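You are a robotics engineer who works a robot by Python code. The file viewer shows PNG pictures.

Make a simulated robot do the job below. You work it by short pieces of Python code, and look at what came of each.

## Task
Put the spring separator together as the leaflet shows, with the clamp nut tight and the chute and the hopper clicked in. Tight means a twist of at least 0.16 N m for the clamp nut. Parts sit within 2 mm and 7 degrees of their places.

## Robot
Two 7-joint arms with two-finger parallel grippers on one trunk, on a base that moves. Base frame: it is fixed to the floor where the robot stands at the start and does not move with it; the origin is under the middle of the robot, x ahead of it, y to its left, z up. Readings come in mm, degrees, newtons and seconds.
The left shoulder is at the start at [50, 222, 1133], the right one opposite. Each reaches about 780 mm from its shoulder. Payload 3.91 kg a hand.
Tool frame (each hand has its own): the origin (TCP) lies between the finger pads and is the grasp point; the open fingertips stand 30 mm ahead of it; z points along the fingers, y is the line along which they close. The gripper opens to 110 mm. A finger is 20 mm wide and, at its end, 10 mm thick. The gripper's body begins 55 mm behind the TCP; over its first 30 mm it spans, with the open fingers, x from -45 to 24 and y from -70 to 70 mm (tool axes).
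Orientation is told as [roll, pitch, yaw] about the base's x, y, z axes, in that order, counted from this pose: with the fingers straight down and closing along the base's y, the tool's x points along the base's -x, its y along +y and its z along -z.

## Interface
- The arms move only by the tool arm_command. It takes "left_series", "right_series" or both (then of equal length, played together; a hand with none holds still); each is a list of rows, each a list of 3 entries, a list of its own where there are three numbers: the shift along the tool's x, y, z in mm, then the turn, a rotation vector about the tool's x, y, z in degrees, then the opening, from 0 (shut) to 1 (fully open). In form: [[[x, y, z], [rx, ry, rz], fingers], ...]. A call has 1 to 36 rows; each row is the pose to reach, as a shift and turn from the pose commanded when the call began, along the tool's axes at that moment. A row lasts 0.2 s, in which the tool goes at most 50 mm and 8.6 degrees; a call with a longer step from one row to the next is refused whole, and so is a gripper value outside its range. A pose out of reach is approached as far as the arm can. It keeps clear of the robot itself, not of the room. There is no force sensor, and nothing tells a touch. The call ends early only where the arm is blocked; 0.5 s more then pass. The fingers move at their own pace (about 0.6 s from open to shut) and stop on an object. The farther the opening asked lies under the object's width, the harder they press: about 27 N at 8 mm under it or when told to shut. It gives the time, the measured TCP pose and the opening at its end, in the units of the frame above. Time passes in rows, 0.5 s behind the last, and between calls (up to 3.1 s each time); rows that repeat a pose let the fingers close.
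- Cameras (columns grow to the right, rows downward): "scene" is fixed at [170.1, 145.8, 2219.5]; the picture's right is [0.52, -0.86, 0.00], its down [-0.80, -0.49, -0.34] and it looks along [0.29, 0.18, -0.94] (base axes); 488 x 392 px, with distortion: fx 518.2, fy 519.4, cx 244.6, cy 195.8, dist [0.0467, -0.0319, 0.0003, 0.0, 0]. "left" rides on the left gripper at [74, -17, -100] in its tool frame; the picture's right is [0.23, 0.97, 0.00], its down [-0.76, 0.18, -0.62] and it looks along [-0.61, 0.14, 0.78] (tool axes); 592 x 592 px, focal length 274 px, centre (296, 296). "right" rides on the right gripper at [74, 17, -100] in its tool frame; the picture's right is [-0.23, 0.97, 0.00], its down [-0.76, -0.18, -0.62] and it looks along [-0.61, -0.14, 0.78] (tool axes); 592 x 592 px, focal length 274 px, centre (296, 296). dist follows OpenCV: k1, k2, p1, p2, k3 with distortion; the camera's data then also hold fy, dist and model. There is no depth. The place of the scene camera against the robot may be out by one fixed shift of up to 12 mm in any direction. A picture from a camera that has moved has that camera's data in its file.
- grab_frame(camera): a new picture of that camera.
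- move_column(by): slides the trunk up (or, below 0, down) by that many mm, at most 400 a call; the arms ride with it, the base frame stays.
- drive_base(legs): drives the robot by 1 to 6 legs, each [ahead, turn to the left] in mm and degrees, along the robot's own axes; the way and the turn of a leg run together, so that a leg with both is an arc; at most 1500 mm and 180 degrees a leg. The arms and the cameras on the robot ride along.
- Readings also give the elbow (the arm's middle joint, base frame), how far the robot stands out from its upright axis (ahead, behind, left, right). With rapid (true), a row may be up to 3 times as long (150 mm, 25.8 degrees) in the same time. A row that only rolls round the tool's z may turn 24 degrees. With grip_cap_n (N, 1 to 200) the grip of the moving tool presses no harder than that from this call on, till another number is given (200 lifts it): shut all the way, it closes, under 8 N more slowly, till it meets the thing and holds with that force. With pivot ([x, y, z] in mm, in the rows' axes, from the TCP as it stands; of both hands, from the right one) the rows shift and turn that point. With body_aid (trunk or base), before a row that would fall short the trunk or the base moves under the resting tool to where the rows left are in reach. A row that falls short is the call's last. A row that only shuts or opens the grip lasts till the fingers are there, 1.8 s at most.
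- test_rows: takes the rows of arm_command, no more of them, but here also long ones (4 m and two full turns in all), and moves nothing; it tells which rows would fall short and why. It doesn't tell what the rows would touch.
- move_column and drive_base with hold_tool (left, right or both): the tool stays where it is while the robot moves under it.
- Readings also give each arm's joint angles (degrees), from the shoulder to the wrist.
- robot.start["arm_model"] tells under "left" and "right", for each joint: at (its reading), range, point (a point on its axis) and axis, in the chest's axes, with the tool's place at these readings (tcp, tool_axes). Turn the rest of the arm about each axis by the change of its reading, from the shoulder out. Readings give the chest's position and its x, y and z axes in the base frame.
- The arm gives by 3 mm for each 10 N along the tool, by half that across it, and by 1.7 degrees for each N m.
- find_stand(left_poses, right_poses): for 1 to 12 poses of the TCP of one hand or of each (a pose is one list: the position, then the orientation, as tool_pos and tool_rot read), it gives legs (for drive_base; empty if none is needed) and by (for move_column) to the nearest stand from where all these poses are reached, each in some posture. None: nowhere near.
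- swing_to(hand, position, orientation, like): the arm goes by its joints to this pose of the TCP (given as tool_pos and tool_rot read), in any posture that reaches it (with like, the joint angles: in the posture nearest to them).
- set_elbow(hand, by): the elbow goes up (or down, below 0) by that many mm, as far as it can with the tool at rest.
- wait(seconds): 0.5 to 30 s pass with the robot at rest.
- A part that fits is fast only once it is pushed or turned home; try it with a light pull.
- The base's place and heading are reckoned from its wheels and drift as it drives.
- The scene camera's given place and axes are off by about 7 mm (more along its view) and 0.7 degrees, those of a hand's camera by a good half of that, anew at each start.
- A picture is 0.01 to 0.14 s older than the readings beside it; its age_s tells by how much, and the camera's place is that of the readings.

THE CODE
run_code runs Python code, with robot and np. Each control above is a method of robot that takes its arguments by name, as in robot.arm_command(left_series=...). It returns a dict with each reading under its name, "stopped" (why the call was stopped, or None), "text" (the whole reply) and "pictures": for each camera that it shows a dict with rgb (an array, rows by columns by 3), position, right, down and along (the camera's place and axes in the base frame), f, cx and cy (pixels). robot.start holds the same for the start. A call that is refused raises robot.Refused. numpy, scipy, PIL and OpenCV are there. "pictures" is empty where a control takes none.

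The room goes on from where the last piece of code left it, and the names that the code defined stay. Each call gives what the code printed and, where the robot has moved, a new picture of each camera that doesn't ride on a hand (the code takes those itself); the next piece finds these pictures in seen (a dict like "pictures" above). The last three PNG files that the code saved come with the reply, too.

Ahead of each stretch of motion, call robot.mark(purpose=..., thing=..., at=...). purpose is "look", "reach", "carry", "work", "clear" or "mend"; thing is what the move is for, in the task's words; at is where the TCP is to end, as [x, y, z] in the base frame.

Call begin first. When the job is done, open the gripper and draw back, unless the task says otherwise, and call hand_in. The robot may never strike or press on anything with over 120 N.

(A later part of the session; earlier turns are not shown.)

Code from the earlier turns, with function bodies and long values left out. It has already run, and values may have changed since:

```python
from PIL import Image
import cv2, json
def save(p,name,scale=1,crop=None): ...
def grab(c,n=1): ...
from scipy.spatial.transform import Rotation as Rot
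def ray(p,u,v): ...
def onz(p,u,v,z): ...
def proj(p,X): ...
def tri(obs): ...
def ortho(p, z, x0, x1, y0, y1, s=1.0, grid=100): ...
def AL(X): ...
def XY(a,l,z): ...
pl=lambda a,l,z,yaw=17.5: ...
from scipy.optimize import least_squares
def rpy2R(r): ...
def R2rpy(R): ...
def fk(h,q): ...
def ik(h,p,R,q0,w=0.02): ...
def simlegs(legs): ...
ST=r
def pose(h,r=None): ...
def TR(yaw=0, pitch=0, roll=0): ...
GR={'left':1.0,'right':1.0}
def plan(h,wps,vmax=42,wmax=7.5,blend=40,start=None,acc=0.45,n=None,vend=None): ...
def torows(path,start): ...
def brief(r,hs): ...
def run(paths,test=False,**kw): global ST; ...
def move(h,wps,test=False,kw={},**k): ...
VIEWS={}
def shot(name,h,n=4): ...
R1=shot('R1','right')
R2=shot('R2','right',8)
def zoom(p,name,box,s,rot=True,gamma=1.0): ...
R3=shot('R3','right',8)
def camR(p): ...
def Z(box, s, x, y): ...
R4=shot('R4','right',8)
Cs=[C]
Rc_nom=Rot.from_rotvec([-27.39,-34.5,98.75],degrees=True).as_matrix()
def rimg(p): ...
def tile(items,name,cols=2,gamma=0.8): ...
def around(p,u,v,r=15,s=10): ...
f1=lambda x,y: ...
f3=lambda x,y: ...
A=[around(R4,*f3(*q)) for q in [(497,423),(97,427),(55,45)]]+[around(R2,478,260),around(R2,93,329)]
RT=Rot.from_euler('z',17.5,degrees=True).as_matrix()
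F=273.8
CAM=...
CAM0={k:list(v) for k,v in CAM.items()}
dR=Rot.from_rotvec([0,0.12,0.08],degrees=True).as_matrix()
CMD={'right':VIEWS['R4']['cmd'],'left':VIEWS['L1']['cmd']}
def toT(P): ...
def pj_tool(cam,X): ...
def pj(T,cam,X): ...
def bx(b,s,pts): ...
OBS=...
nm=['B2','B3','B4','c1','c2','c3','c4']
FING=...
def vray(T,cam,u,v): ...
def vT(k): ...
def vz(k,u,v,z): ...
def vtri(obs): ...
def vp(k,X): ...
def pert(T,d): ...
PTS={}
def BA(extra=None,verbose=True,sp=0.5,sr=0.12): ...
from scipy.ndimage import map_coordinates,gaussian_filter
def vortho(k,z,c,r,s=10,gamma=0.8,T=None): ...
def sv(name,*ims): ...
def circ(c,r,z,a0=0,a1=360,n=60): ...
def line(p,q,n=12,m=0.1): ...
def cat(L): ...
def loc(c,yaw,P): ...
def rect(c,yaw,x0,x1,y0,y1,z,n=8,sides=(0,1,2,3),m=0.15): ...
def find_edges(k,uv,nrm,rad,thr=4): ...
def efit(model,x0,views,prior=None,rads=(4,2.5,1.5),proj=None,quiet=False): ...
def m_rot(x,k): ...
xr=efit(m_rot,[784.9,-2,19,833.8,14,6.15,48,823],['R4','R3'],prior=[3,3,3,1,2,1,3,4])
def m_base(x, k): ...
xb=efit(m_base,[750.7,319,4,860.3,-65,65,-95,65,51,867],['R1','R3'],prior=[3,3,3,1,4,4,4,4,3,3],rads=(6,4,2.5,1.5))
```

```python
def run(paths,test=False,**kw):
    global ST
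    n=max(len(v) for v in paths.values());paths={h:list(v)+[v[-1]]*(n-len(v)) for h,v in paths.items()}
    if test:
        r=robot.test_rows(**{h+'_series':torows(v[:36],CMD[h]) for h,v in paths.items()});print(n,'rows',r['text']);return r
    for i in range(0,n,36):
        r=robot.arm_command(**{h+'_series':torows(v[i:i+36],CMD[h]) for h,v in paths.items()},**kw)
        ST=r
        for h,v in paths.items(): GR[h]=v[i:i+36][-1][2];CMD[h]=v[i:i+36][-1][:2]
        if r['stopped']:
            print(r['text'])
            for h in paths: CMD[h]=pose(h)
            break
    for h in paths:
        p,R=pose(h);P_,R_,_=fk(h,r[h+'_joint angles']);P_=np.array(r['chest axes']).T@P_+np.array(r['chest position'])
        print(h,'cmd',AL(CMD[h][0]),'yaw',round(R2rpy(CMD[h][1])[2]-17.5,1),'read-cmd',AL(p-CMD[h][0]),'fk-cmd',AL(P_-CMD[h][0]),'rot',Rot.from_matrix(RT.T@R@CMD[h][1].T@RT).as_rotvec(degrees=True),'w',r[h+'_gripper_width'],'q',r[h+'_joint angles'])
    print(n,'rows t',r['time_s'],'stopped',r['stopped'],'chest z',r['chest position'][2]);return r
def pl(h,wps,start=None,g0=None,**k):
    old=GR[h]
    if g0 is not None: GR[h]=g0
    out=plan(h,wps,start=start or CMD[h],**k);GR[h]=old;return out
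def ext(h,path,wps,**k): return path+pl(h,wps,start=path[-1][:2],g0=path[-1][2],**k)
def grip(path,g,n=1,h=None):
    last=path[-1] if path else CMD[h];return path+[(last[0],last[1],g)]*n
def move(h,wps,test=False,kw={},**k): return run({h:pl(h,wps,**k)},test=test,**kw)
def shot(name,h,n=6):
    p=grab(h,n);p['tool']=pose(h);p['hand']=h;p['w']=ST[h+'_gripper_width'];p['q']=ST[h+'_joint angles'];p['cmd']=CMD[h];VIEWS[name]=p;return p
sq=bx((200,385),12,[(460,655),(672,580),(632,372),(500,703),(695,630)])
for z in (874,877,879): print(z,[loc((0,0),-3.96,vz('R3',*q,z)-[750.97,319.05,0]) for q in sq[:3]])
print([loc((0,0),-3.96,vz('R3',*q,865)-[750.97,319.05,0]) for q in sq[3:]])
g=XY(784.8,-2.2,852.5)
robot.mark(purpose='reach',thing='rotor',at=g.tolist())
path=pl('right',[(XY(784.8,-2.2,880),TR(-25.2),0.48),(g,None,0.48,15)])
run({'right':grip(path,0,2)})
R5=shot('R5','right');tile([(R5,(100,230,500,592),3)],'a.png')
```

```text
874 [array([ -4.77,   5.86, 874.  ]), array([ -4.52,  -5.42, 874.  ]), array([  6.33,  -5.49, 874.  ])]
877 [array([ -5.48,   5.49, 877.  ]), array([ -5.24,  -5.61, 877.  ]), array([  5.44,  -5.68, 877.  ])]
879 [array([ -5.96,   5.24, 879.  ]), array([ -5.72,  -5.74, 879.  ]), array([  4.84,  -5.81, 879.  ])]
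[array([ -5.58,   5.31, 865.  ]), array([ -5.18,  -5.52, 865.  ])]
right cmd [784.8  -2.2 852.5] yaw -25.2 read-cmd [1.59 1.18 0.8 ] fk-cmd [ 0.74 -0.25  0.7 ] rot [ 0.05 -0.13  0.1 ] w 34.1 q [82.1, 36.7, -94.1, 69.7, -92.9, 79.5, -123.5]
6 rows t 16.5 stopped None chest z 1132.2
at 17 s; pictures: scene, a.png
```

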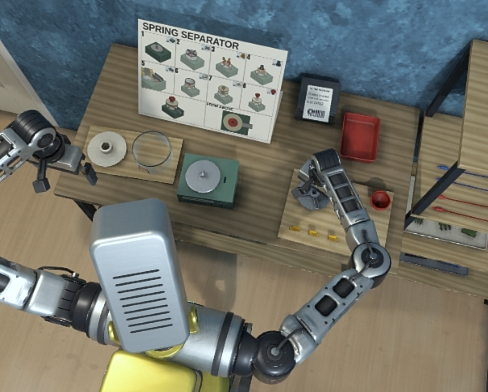

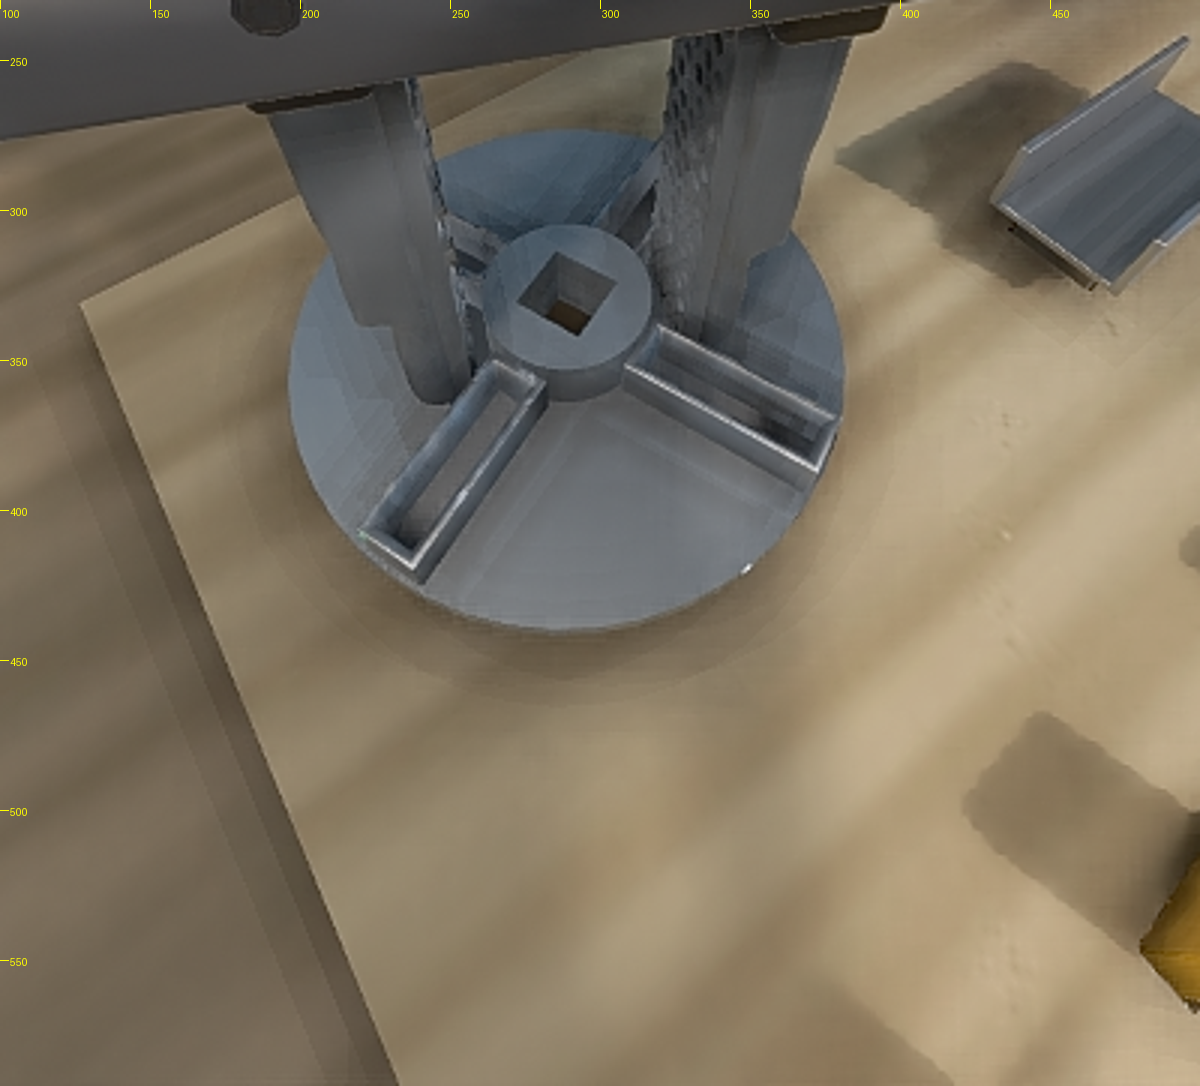

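```python
SP=np.array([750.97,319.05]);BY=3.96
robot.mark(purpose='carry',thing='rotor',at=XY(*SP,899).tolist())
move('right',[(XY(784.8,-2.2,925),None,0),(XY(752,290,950),TR(BY-45),0),(XY(SP[0]-0.2,SP[1],938),None,0,20)],blend=45)
R6=shot('R6','right')
ROT=dict(hub=14.53,hole=6.22,r=49.46,dz=12.07)
def rigid(P,Tn,x): # x: pos(3), rotvec deg (3, applied as tilt*yaw)
    R=Rot.from_rotvec([x[3],x[4],0],degrees=True).as_matrix()@Rot.from_euler('z',x[5],degrees=True).as_matrix();return P@R.T+x[:3],Tn@R.T
def rot_local(quads,ribs):
    L=[circ((0,0),14.53,0,n=40),rect((0,0),0,-6.22,6.22,-6.22,6.22,0,n=5)]
    L+=[circ((0,0),49.46,-12.07,90*i+14,90*i+76,20) for i in quads]
    L+=[line(*loc((0,0),90*i,[[20,s*5.0,-3.5],[47,s*5.0,-3.5]]),8) for i,s in ribs]
    return cat(L)
def base_local(sides=(0,1,2,3),plat=None,slot=True):
    L=[rect((0,0),0,-65.38,64.69,-95.3,64.85,0,n=30,m=0.03,sides=sides)]
    if plat: L+=[circ((0,0),49.84,4.4,*plat)]
    return cat(L)
RL=rot_local([1,2,3],[])
x=efit(lambda x,k:rigid(*RL,x),[SP[0],SP[1],938-19.1,0,0,BY],['R6'],prior=[3,3,3,2,2,3])
BL=base_local()
y=efit(lambda x,k:rigid(*BL,x),[*SP,859.71,0,0,BY],['R6'],prior=[3,3,0.4,.1,.1,1])
tile([(R6,(0,230,592,592),3,[(vp('R6',rigid(*RL,x)[0]),'red'),(vp('R6',rigid(*BL,y)[0]),'yellow')])],'a.png')
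```

```text
right cmd [750.77 319.05 938.  ] yaw -41.0 read-cmd [ 0.9  -0.86  0.3 ] fk-cmd [ 1.01 -1.36 -0.36] rot [ 0.14  0.01 -0.06] w 34.0 q [90.4, -6.4, -91.7, 54.9, -88.6, 88.6, -79.7]
12 rows t 19.3 stopped None chest z 1131.8
fit [751.32 318.41 917.95   0.05  -0.05   4.29] sd [0.03 0.04 0.1  0.12 0.1  0.75] med px 0.09 n 117
fit [749.77 318.64 859.11  -0.04   0.01   4.05] sd [0.04 0.03 0.1  0.06 0.08 0.04] med px 0.09 n 103
at 19 s; pictures: scene, a.png
```

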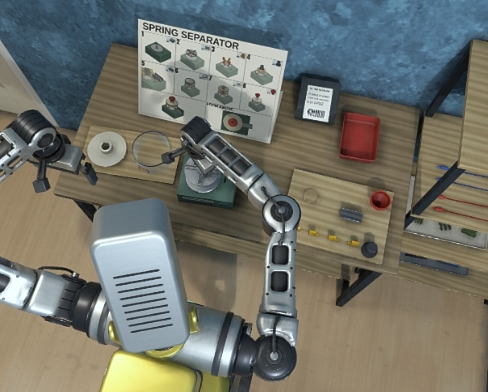

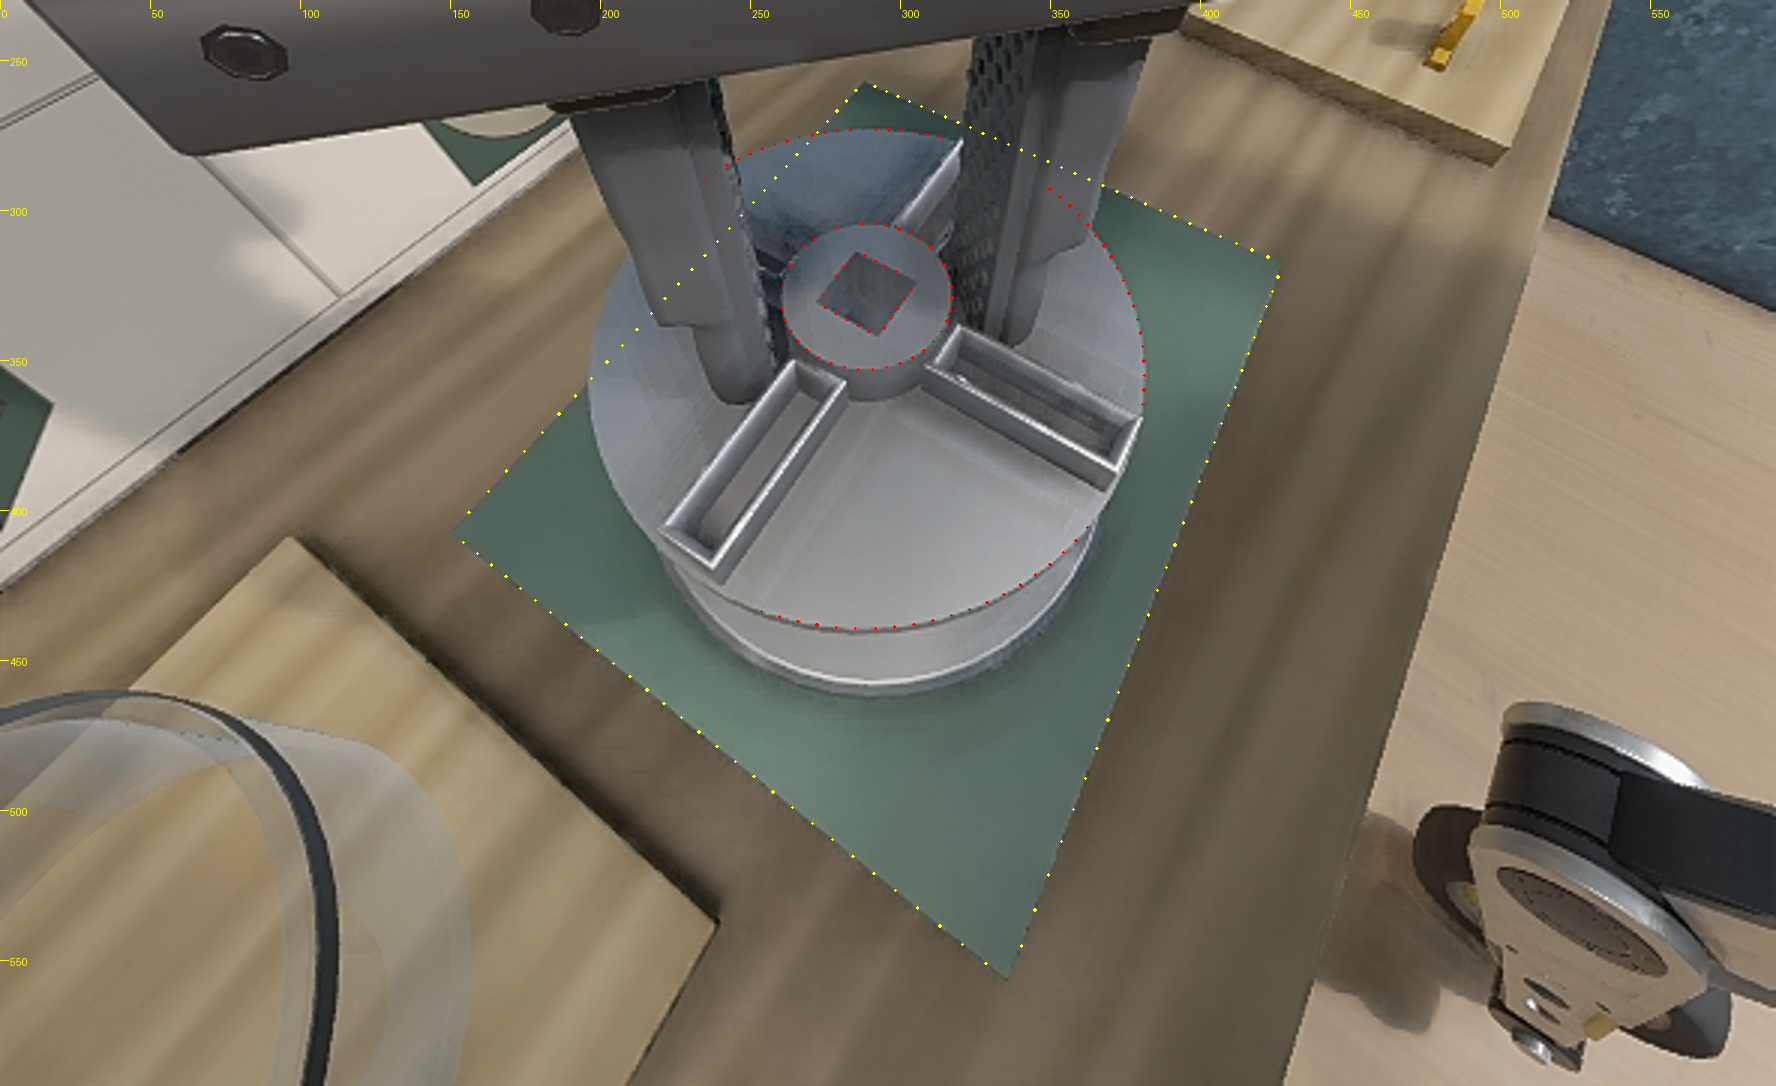

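```python
move('right',[(XY(749.0,319.25,933),None,0,8),(XY(749.0,319.25,898.3),None,0,8)],blend=2)
R7=shot('R7','right')
x=efit(lambda x,k:rigid(*RL,x),[749.5,318.6,879,0,0,BY],['R7'],prior=[3,3,3,2,2,3])
y=efit(lambda x,k:rigid(*BL,x),[749.8,318.6,859.3,0,0,BY],['R7'],prior=[3,3,0.4,.1,.1,1])
tile([(R7,(100,230,500,592),3,[(vp('R7',rigid(*RL,x)[0]),'red'),(vp('R7',rigid(*BL,y)[0]),'yellow')])],'a.png')
```

```text
right cmd [749.   319.25 898.3 ] yaw -41.0 read-cmd [ 0.08 -0.97  5.2 ] fk-cmd [ 1.45 -0.66  5.2 ] rot [-0.13 -0.15 -0.06] w 34.0 q [87.0, -6.9, -93.9, 54.3, -90.6, 85.4, -79.6]
7 rows t 21.0 stopped None chest z 1133.1
fit [749.52 318.61 878.3    0.06  -0.06   3.83] sd [0.04 0.05 0.11 0.13 0.1  0.91] med px 0.11 n 109
fit [750.7  318.48 859.26  -0.03  -0.01   4.12] sd [0.05 0.02 0.22 0.1  0.1  0.03] med px 0.1 n 74
at 21 s; pictures: scene, a.png
```

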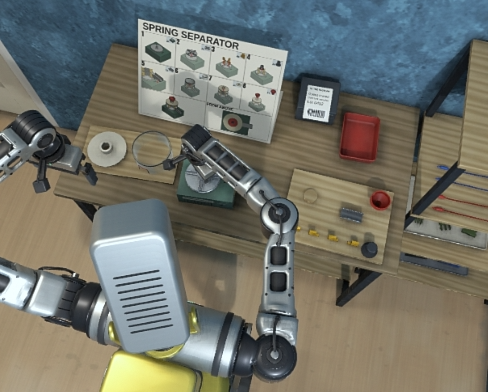

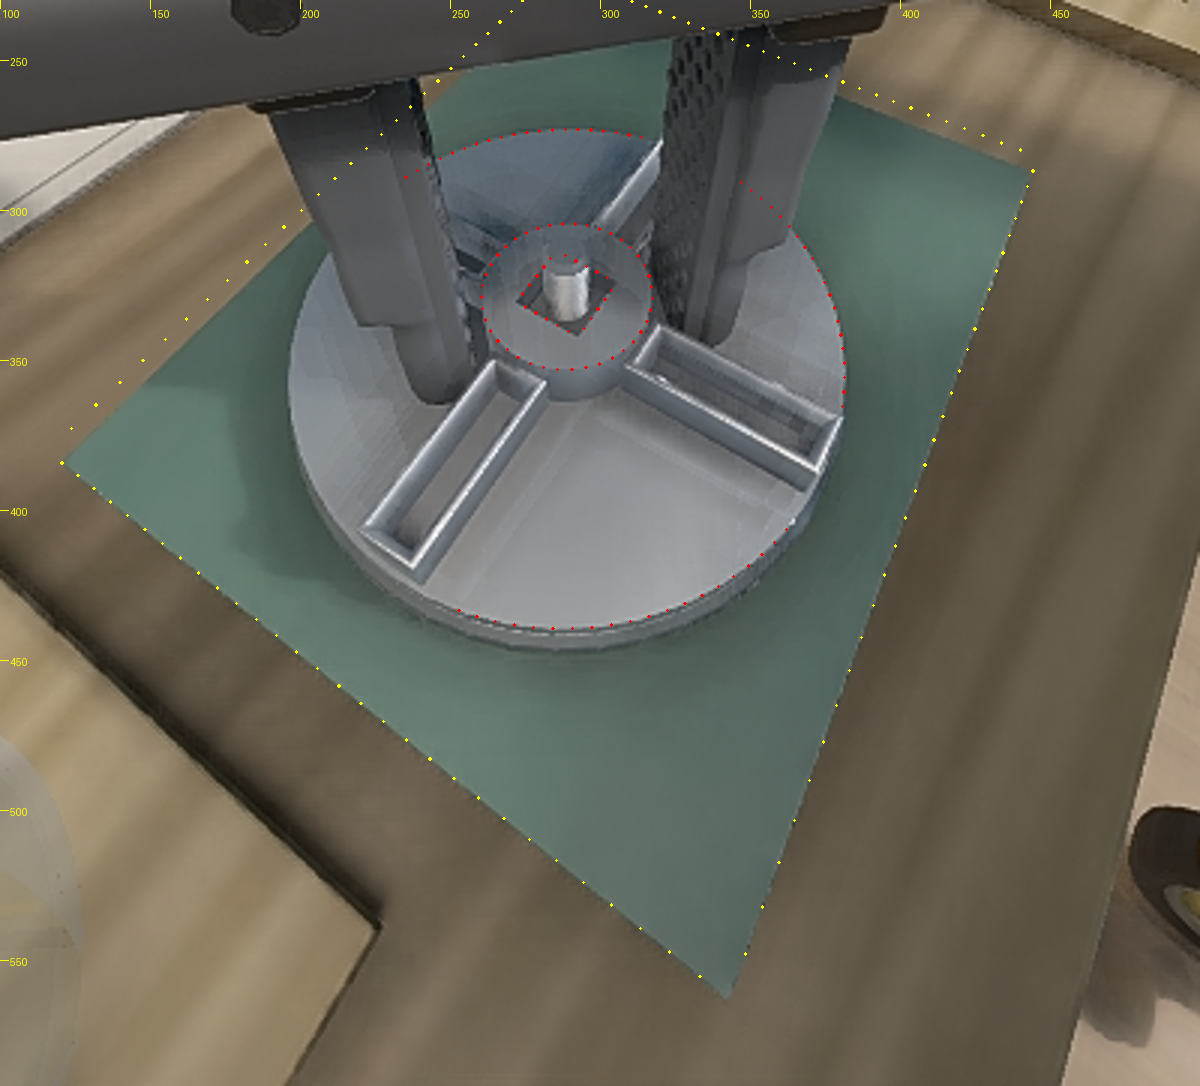

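```python
y=efit(lambda x,k:rigid(*BL,x),[749.3,318.6,854.3,0,0,BY],['R7'],prior=[3,3,3,.1,.1,1])
S2=grab('scene',6);save(S2,'s.png',14,(285,170,345,220))
L2=shot('L2','left',8)
tile([(R2,(60,450,165,545),9),(R4,(265,355,315,410),14),(L2,(440,320,560,410),8),(R7,(255,295,325,370),11)],'a.png')
tile([(R7,(100,230,500,592),3,[(vp('R7',rigid(*BL,y)[0]),'yellow'),(vp('R7',circ(y,49.84,y[2]+4.4)[0]),'red'),(vp('R7',circ(y,4,y[2]+34.7,n=16)[0]),'red')])],'b.png')
```

```text
fit [749.98 318.52 854.93   0.07  -0.11   4.11] sd [0.05 0.03 0.09 0.09 0.16 0.03] med px 0.09 n 95
at 21 s; pictures: s.png, a.png, b.png
```

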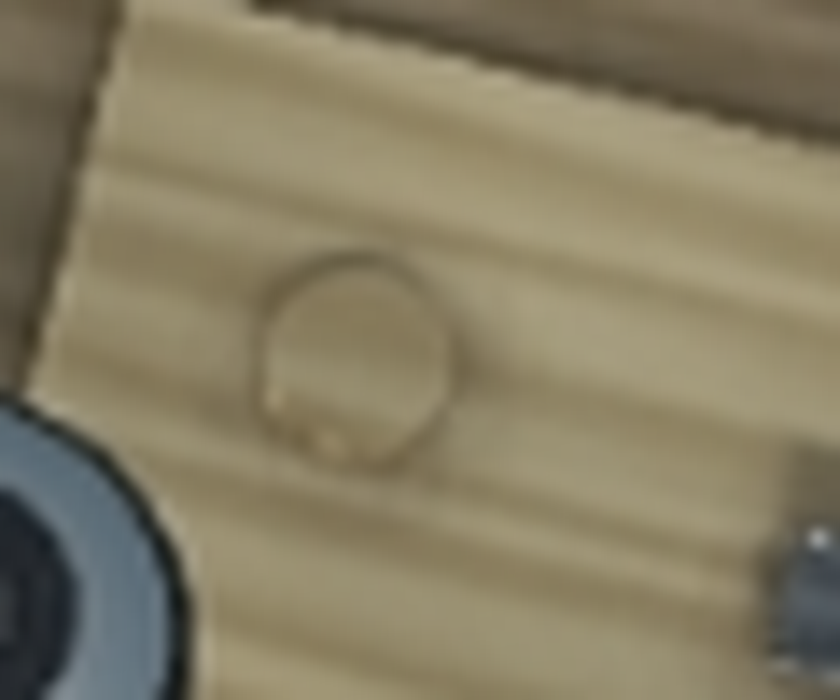

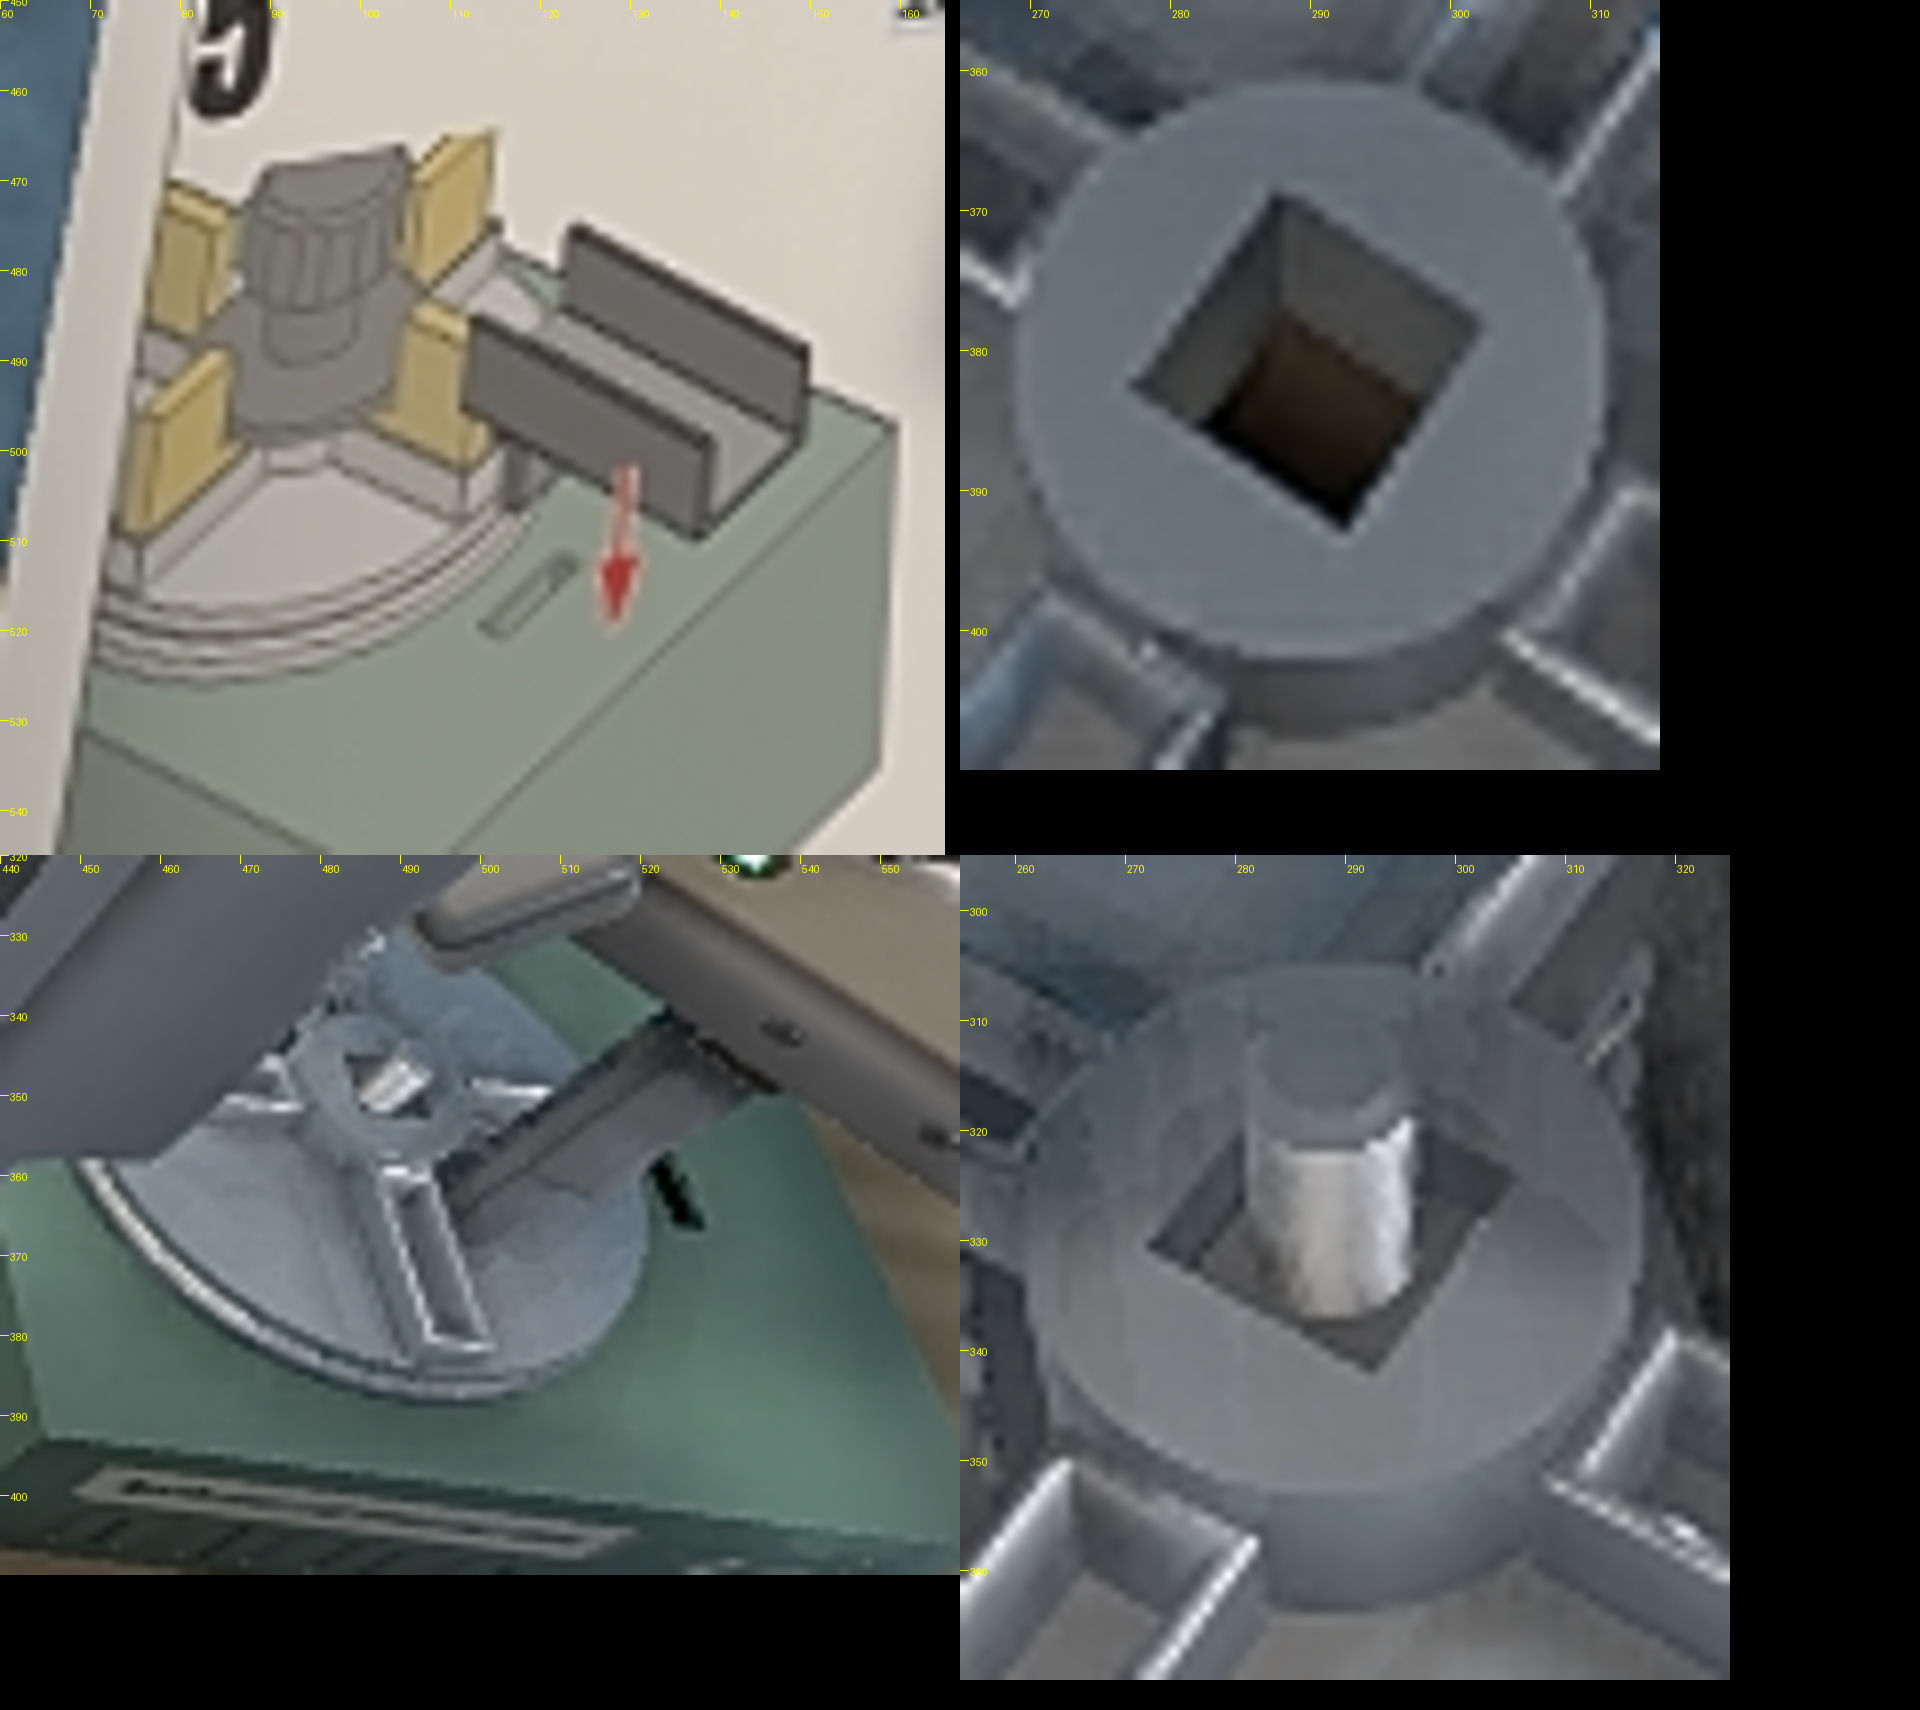

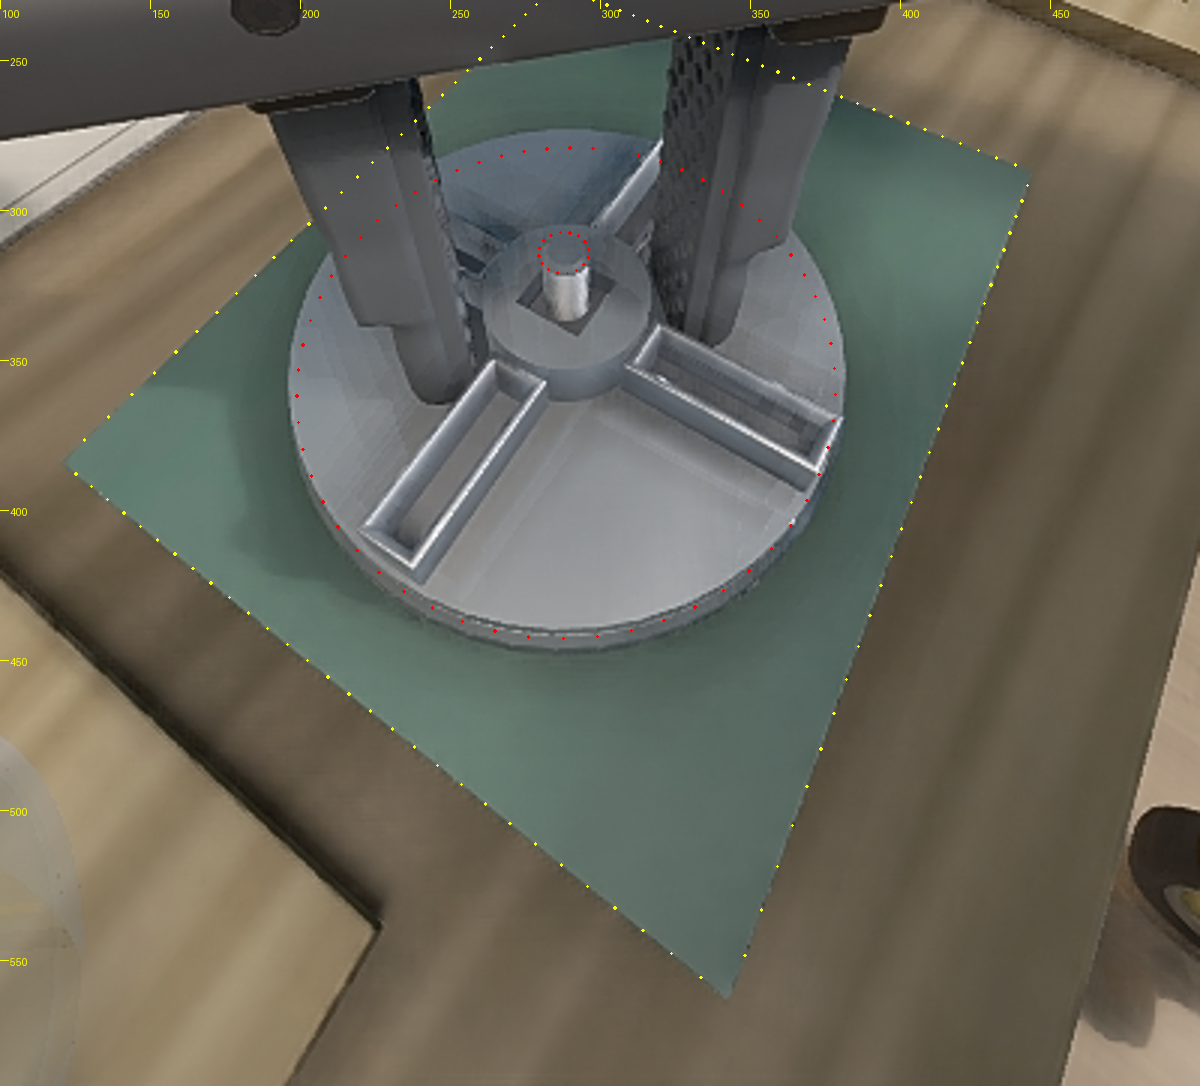

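```python
b4=lambda pts:bx((390,225),4,pts)
for n,pts in dict(B2=[(190,1307),(278,1185),(321,1231),(223,1353)],B3=[(441,998),(511,908),(549,944),(475,1035)],B4=[(663,729),(719,659),(756,686),(697,758)]).items():
    Q=np.array([vz('R4',*q,829.1) for q in b4(pts)]);print(n,Q.mean(0),np.linalg.norm(Q-np.roll(Q,-1,0),axis=1),np.degrees(np.arctan2(*((Q[0]+Q[3]-Q[1]-Q[2])[[1,0]]))))
for z in (811,813,815): print('toe4',z,np.array([vz('R4',*q,z) for q in b4([(558,796),(586,760),(617,787),(588,825)])]))
print('slot4',np.array([vz('R4',*q,809.5) for q in b4([(536,793),(620,695),(580,831)])]))
print('slot2',np.array([vz('R4',*q,809.5) for q in b4([(113,1282),(248,1130),(158,1344)])]))
print('B1',vz('R1',*bx((410,295),9,[(273,386)])[0],829.1))
```

```text
B2 [669.28 -20.93 829.1 ] [19.26  5.95 19.91  4.92] 89.62733852749619
B3 [667.7  -77.19 829.1 ] [19.33  5.65 19.57  5.15] 88.7103617473519
B4 [ 665.71 -142.69  829.1 ] [20.    5.66 20.44  5.32] 88.3749537850671
toe4 811 [[ 668.8  -122.66  811.  ]
 [ 668.78 -132.7   811.  ]
 [ 663.44 -132.43  811.  ]
 [ 663.5  -122.08  811.  ]]
toe4 813 [[ 669.35 -121.1   813.  ]
 [ 669.34 -131.03  813.  ]
 [ 664.04 -130.77  813.  ]
 [ 664.11 -120.52  813.  ]]
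toe4 815 [[ 669.91 -119.53  815.  ]
 [ 669.89 -129.37  815.  ]
 [ 664.65 -129.11  815.  ]
 [ 664.71 -118.96  815.  ]]
slot4 [[ 670.9  -121.23  809.5 ]
 [ 670.15 -150.77  809.5 ]
 [ 663.41 -121.17  809.5 ]]
slot2 [[674.07  -9.89 809.5 ]
 [672.92 -39.67 809.5 ]
 [666.48  -9.72 809.5 ]]
B1 [671.65  26.38 829.1 ]
at 21 s; pictures: none, as the robot has not moved
```

```python
robot.mark(purpose='clear',thing='rotor',at=XY(749,319.2,940).tolist())
p0=CMD['right'][0];up=np.array([0,0,1.])
run({'right':[(p0+4.3*up,CMD['right'][1],0.42)]*2})
robot.mark(purpose='reach',thing='blade 1',at=XY(671.6,26.4,845).tolist())
move('right',[(XY(749,319.2,950),None,0.42),(XY(676,60,935),TR(-91),0.3),(XY(671.6,26.4,885),None,0.3,25)],blend=35)
R8=shot('R8','right');tile([(R8,(0,230,592,592),3)],'a.png')
```

```text
right cmd [749.   319.25 902.6 ] yaw -41.0 read-cmd [-0.01  2.41  0.8 ] fk-cmd [0.38 1.05 0.77] rot [-0.07 -0.08 -0.06] w 46.1 q [87.0, -7.0, -93.8, 54.4, -90.5, 85.5, -79.4]
2 rows t 21.7 stopped None chest z 1132.9
right cmd [671.6  26.4 885. ] yaw -91.0 read-cmd [-1.91  1.2  -0.3 ] fk-cmd [-0.36 -0.02  0.36] rot [-0.2 -0.1 -0.1] w 33.3 q [87.2, 51.4, -97.0, 106.2, -94.3, 81.8, -35.9]
13 rows t 24.8 stopped None chest z 1130.8
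at 25 s; pictures: scene, a.png
```

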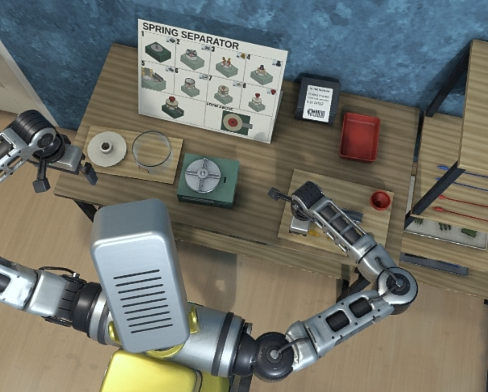

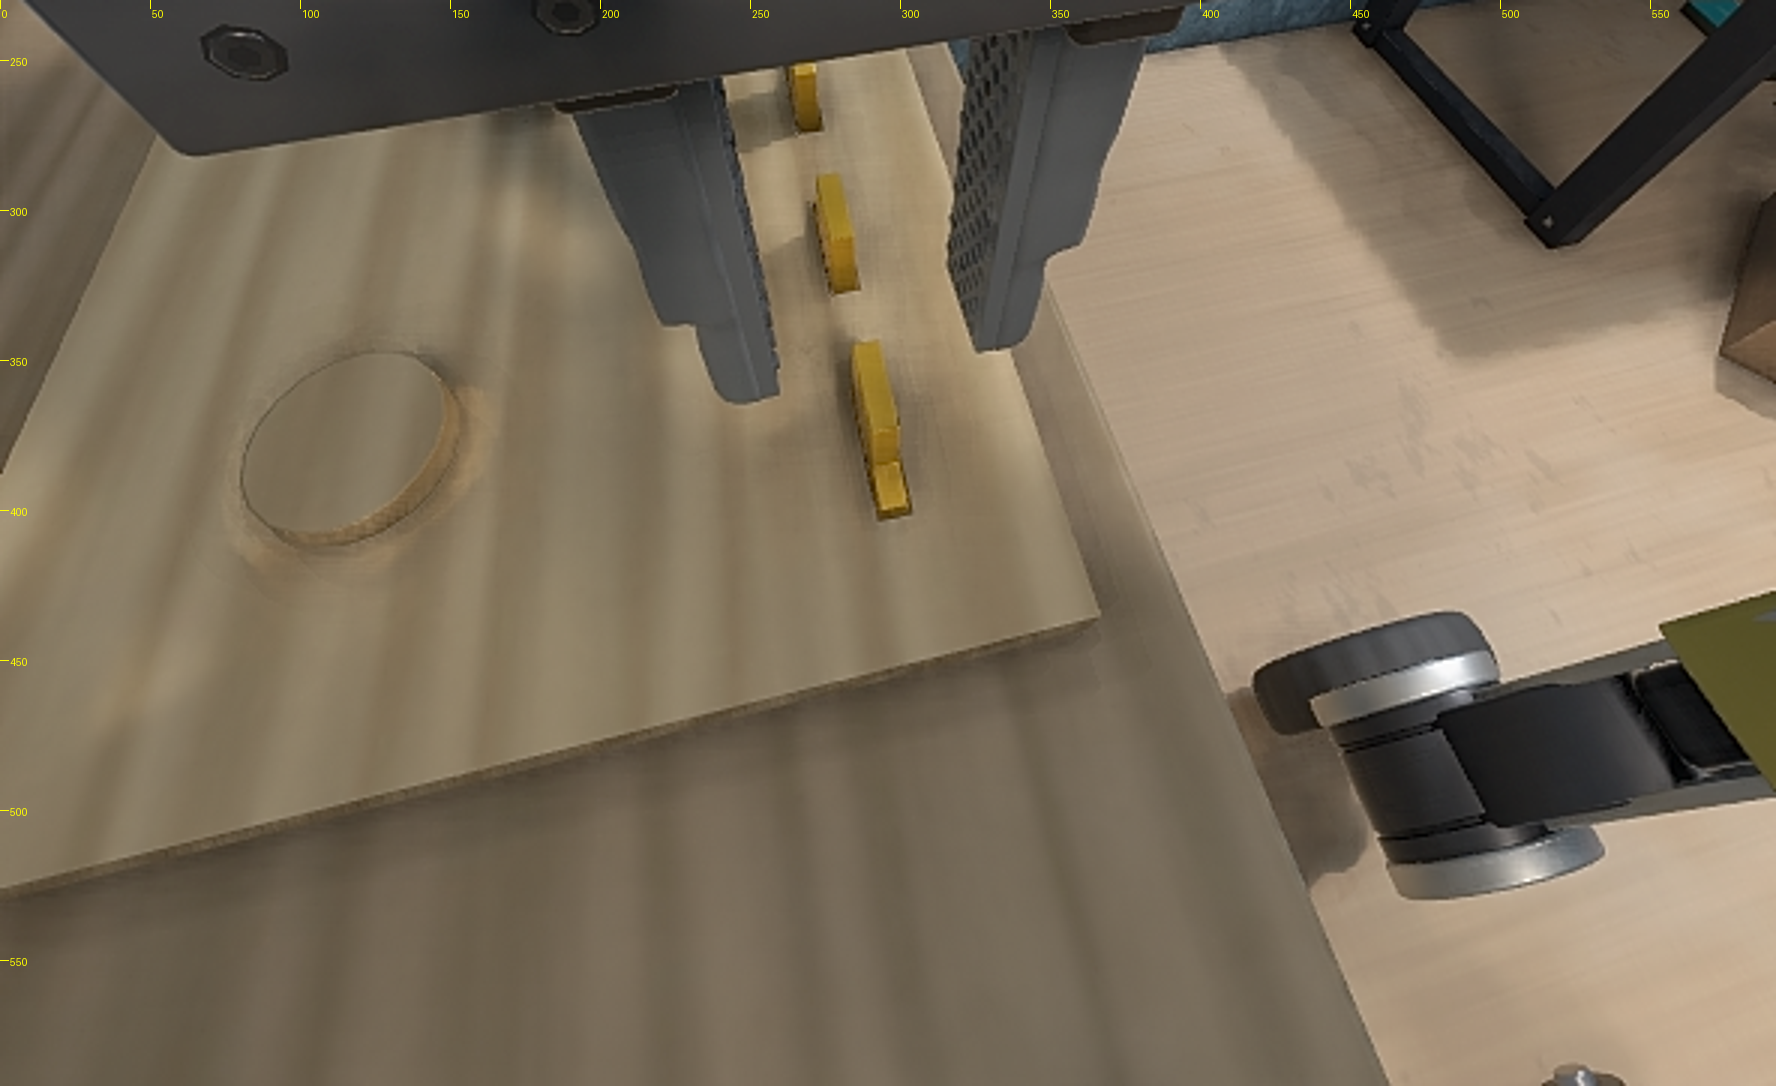

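```python
tile([(R8,(270,335,320,410),12),(R8,(255,280,305,335),12),(R8,(245,245,295,285),12)],'a.png',3)
tile([around(R8,366,436),around(R8,259,361),around(R8,325,347),around(R8,316,317),around(R6,151,408),around(R6,426,318),around(R6,336,556),around(R6,288,257),around(R6,239,538),around(R6,97,408),around(R6,502,279),around(R6,393,238)],'b.png',4)
```

```text
at 25 s; pictures: a.png, b.png
```

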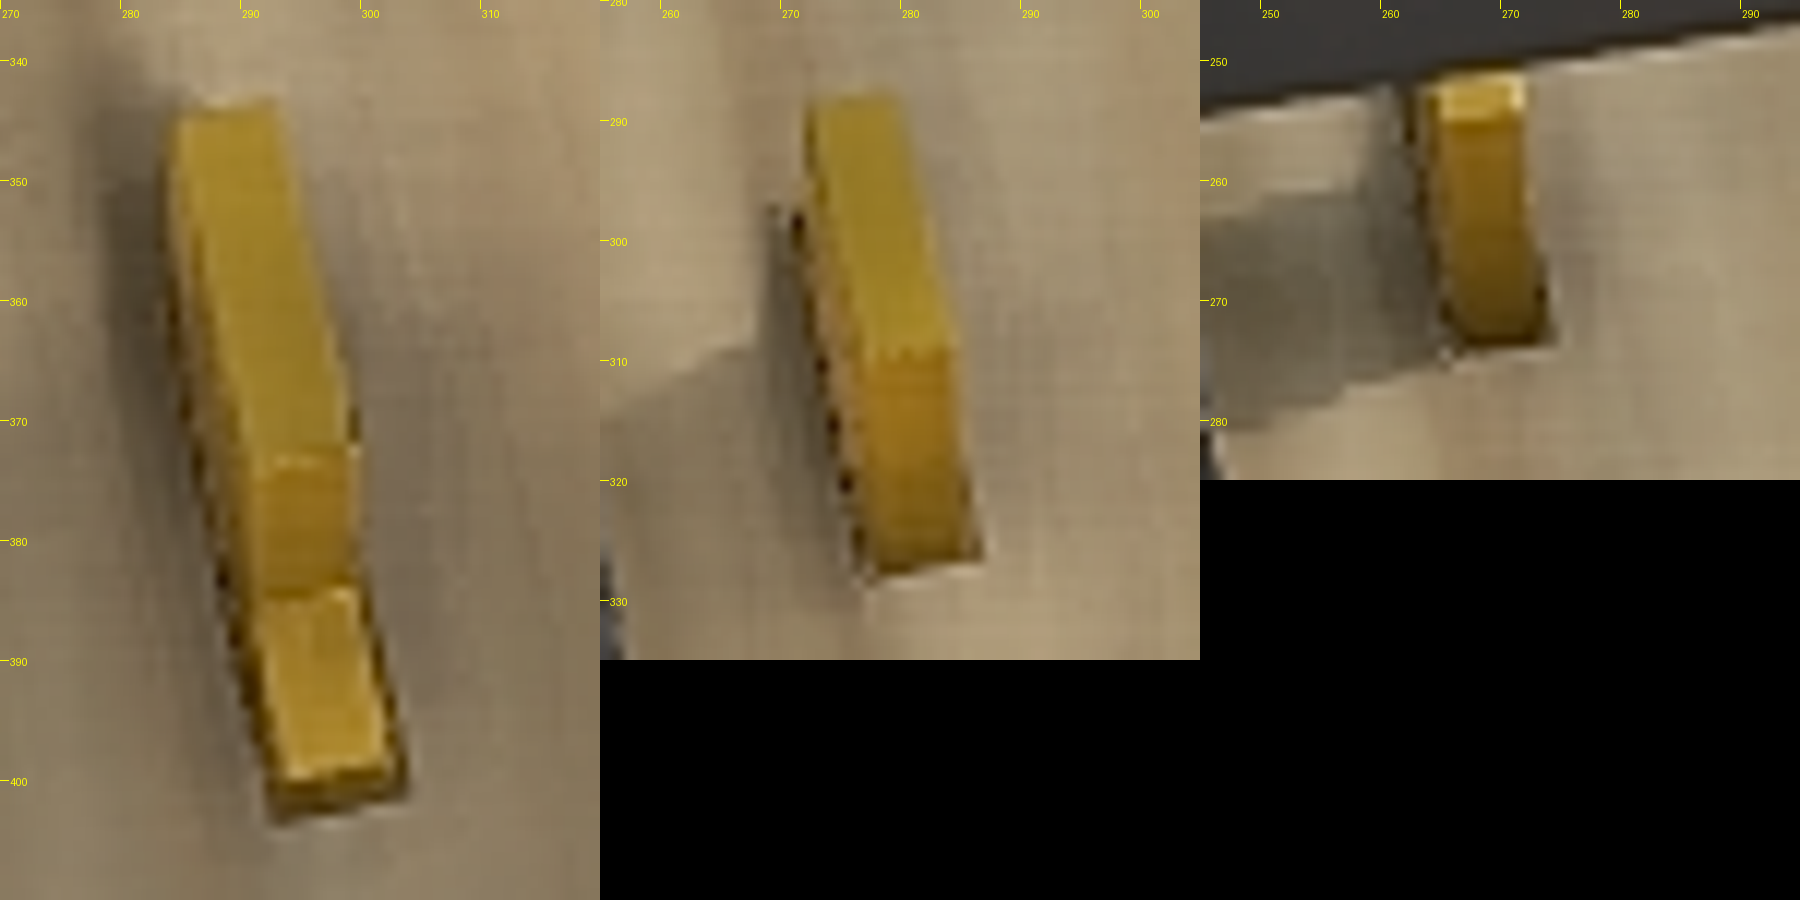

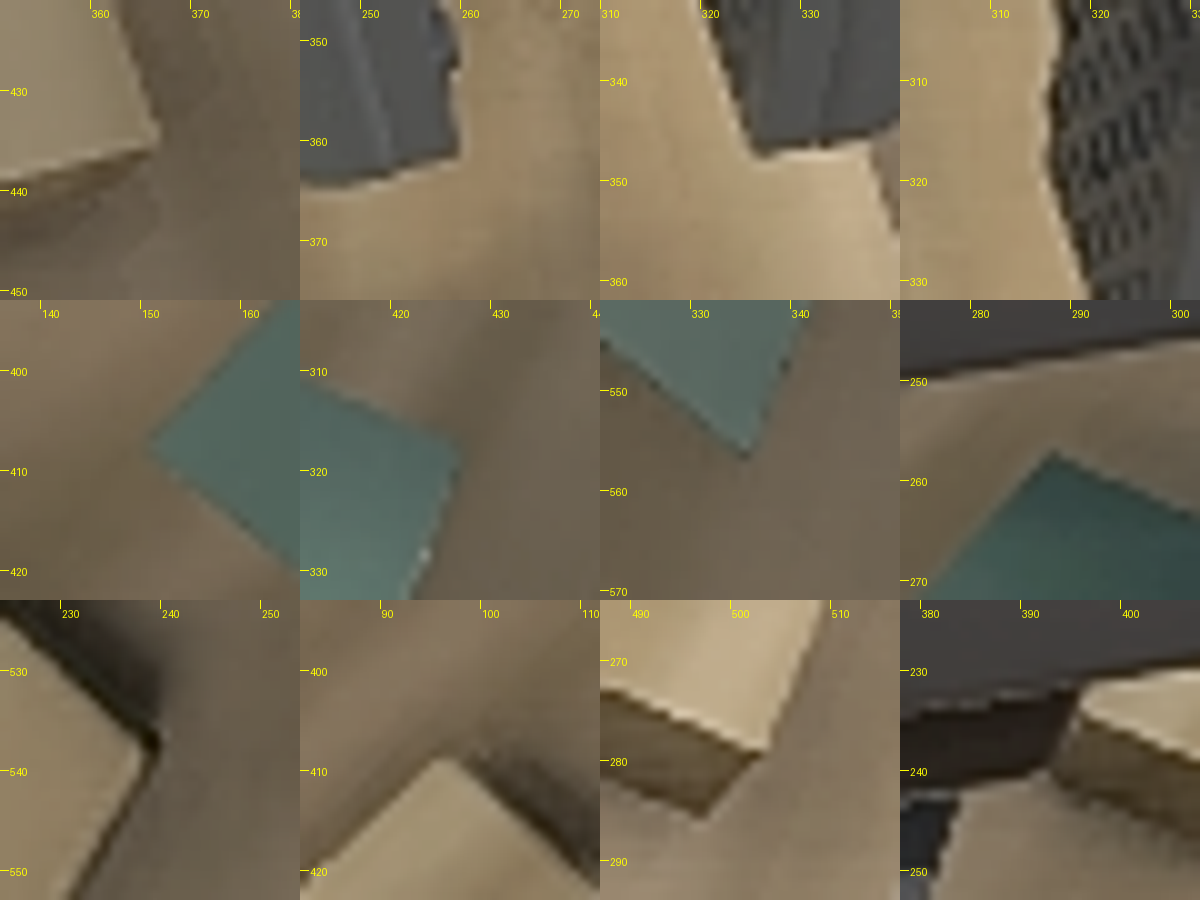

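```python
t1=bx((270,335),12,[(176,117),(277,97),(358,452),(255,470)]);t2=bx((255,280),12,[(213,100),(298,88),(355,345),(265,358)])
OBS['R8']=dict(rbFL=(367.2,435.3),B2=tuple(np.mean(t2,0)),B1=tuple(np.mean(t1,0)))
OBS['R1'].update(rbFL=(421.0,369.7),B1=bx((410,295),9,[(273,386)])[0],bFL=(217.8,380.2),lbBR=(193.8,299.7))
OBS['R6']=dict(bBL=(150.4,407.6),bFR=(427.4,317.6),bFL=(335.8,557.2),bBR=(288.2,256.8),lbFR=(238.4,537.6),lbBR=(96.2,408.2),rbFL=(503.7,279.0))
OBS['R3'].pop('bBL',None)
FING['right']+=[(33.3,1,1,260.0,361.5),(33.3,-1,1,325.3,347.9),(33.3,-1,-1,315.4,318.5)]
BA()
for t in (t1,t2):
    for z in (829,830):
        Q=np.array([vz('R8',*q,z) for q in t]);print(Q.mean(0),np.linalg.norm(Q-np.roll(Q,-1,0),axis=1),np.degrees(np.arctan2(*((Q[2]+Q[3]-Q[1]-Q[0])[[1,0]]))))
print('slot1',np.array([vz('R8',*q,809.5) for q in bx((270,335),12,[(268,828),(412,798)])]))
for z in (811,812,813):print('toe',np.array([vz('R8',*q,z) for q in bx((270,335),12,[(260,603),(355,587),(388,765),(287,781)])]))
```

```text
cost 20.7 camR [-1.24 -3.57 -0.36  0.07  0.13 -0.04] sd [0.5  0.33 0.7  0.11 0.15 0.08] camL [ 0. -0.  0.  0.  0.  0.] fg [-0.39  0.02  0.6 ]
R1 [-0.15 -0.06  0.43 -0.16 -0.04 -0.1 ]
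R3 [-0.46  0.06 -0.79  0.03  0.12  0.04]
R4 [ 0.3   0.17  0.23  0.04 -0.04 -0.02]
R8 [-0.11  0.13 -0.08  0.02  0.02  0.04]
R6 [ 0.42 -0.31  0.08  0.06 -0.07 -0.02]
B1 [670.41  27.76 832.27]
B2 [668.88 -20.55 830.52]
B3 [667.35 -76.9  830.17]
B4 [ 665.7  -141.6   830.94]
bBL [807.24 387.76 864.19]
bBR [820.63 229.27 861.32]
bFL [680.28 378.77 860.97]
bFR [691.93 219.88 860.83]
c1 [755.9  -90.26 820.55]
c2 [728.26 -88.31 821.68]
c3 [ 754.23 -151.22  832.86]
c4 [ 727.25 -152.26  831.02]
h1 [788.46   5.84 833.6 ]
h2 [792.36  -5.54 834.01]
h3 [780.68  -9.59 834.38]
h4 [776.54   1.71 834.07]
lbBR [872.31 416.77 812.06]
lbFR [727.28 407.66 808.89]
leafBR [924.06 157.15 803.27]
leafBRin [923.93 168.   813.39]
rA1 [827.9   19.14 830.43]
rA2 [831.13   9.65 830.31]
rD1 [772.92  44.92 829.79]
rD2 [763.5   41.52 830.02]
rbBL [856.89  67.82 809.8 ]
rbFL [637.03  74.8  810.43]
slot [753.99 255.98 860.24]
stud [750.31 319.13 893.89]
[670.04  25.84 829.  ] [ 5.5  20.23  5.19 20.02] 88.25253510951492
[670.14  26.31 830.  ] [ 5.46 20.1   5.16 19.89] 88.25253510951518
[668.62 -22.11 829.  ] [ 5.33 20.09  5.31 20.05] 87.64303649651262
[668.73 -21.33 830.  ] [ 5.3  19.96  5.28 19.92] 87.64303649651214
slot1 [[675.12  46.84 809.5 ]
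 [667.46  47.18 809.5 ]]
toe [[672.87  35.75 811.  ]
 [667.7   36.14 811.  ]
 [668.39  45.7  811.  ]
 [673.7   45.22 811.  ]]
toe [[672.95  36.11 812.  ]
 [667.8   36.5  812.  ]
 [668.49  46.   812.  ]
 [673.77  45.53 812.  ]]
toe [[673.03  36.48 813.  ]
 [667.91  36.86 813.  ]
 [668.6   46.31 813.  ]
 [673.84  45.84 813.  ]]
at 25 s; pictures: none, as the robot has not moved
```

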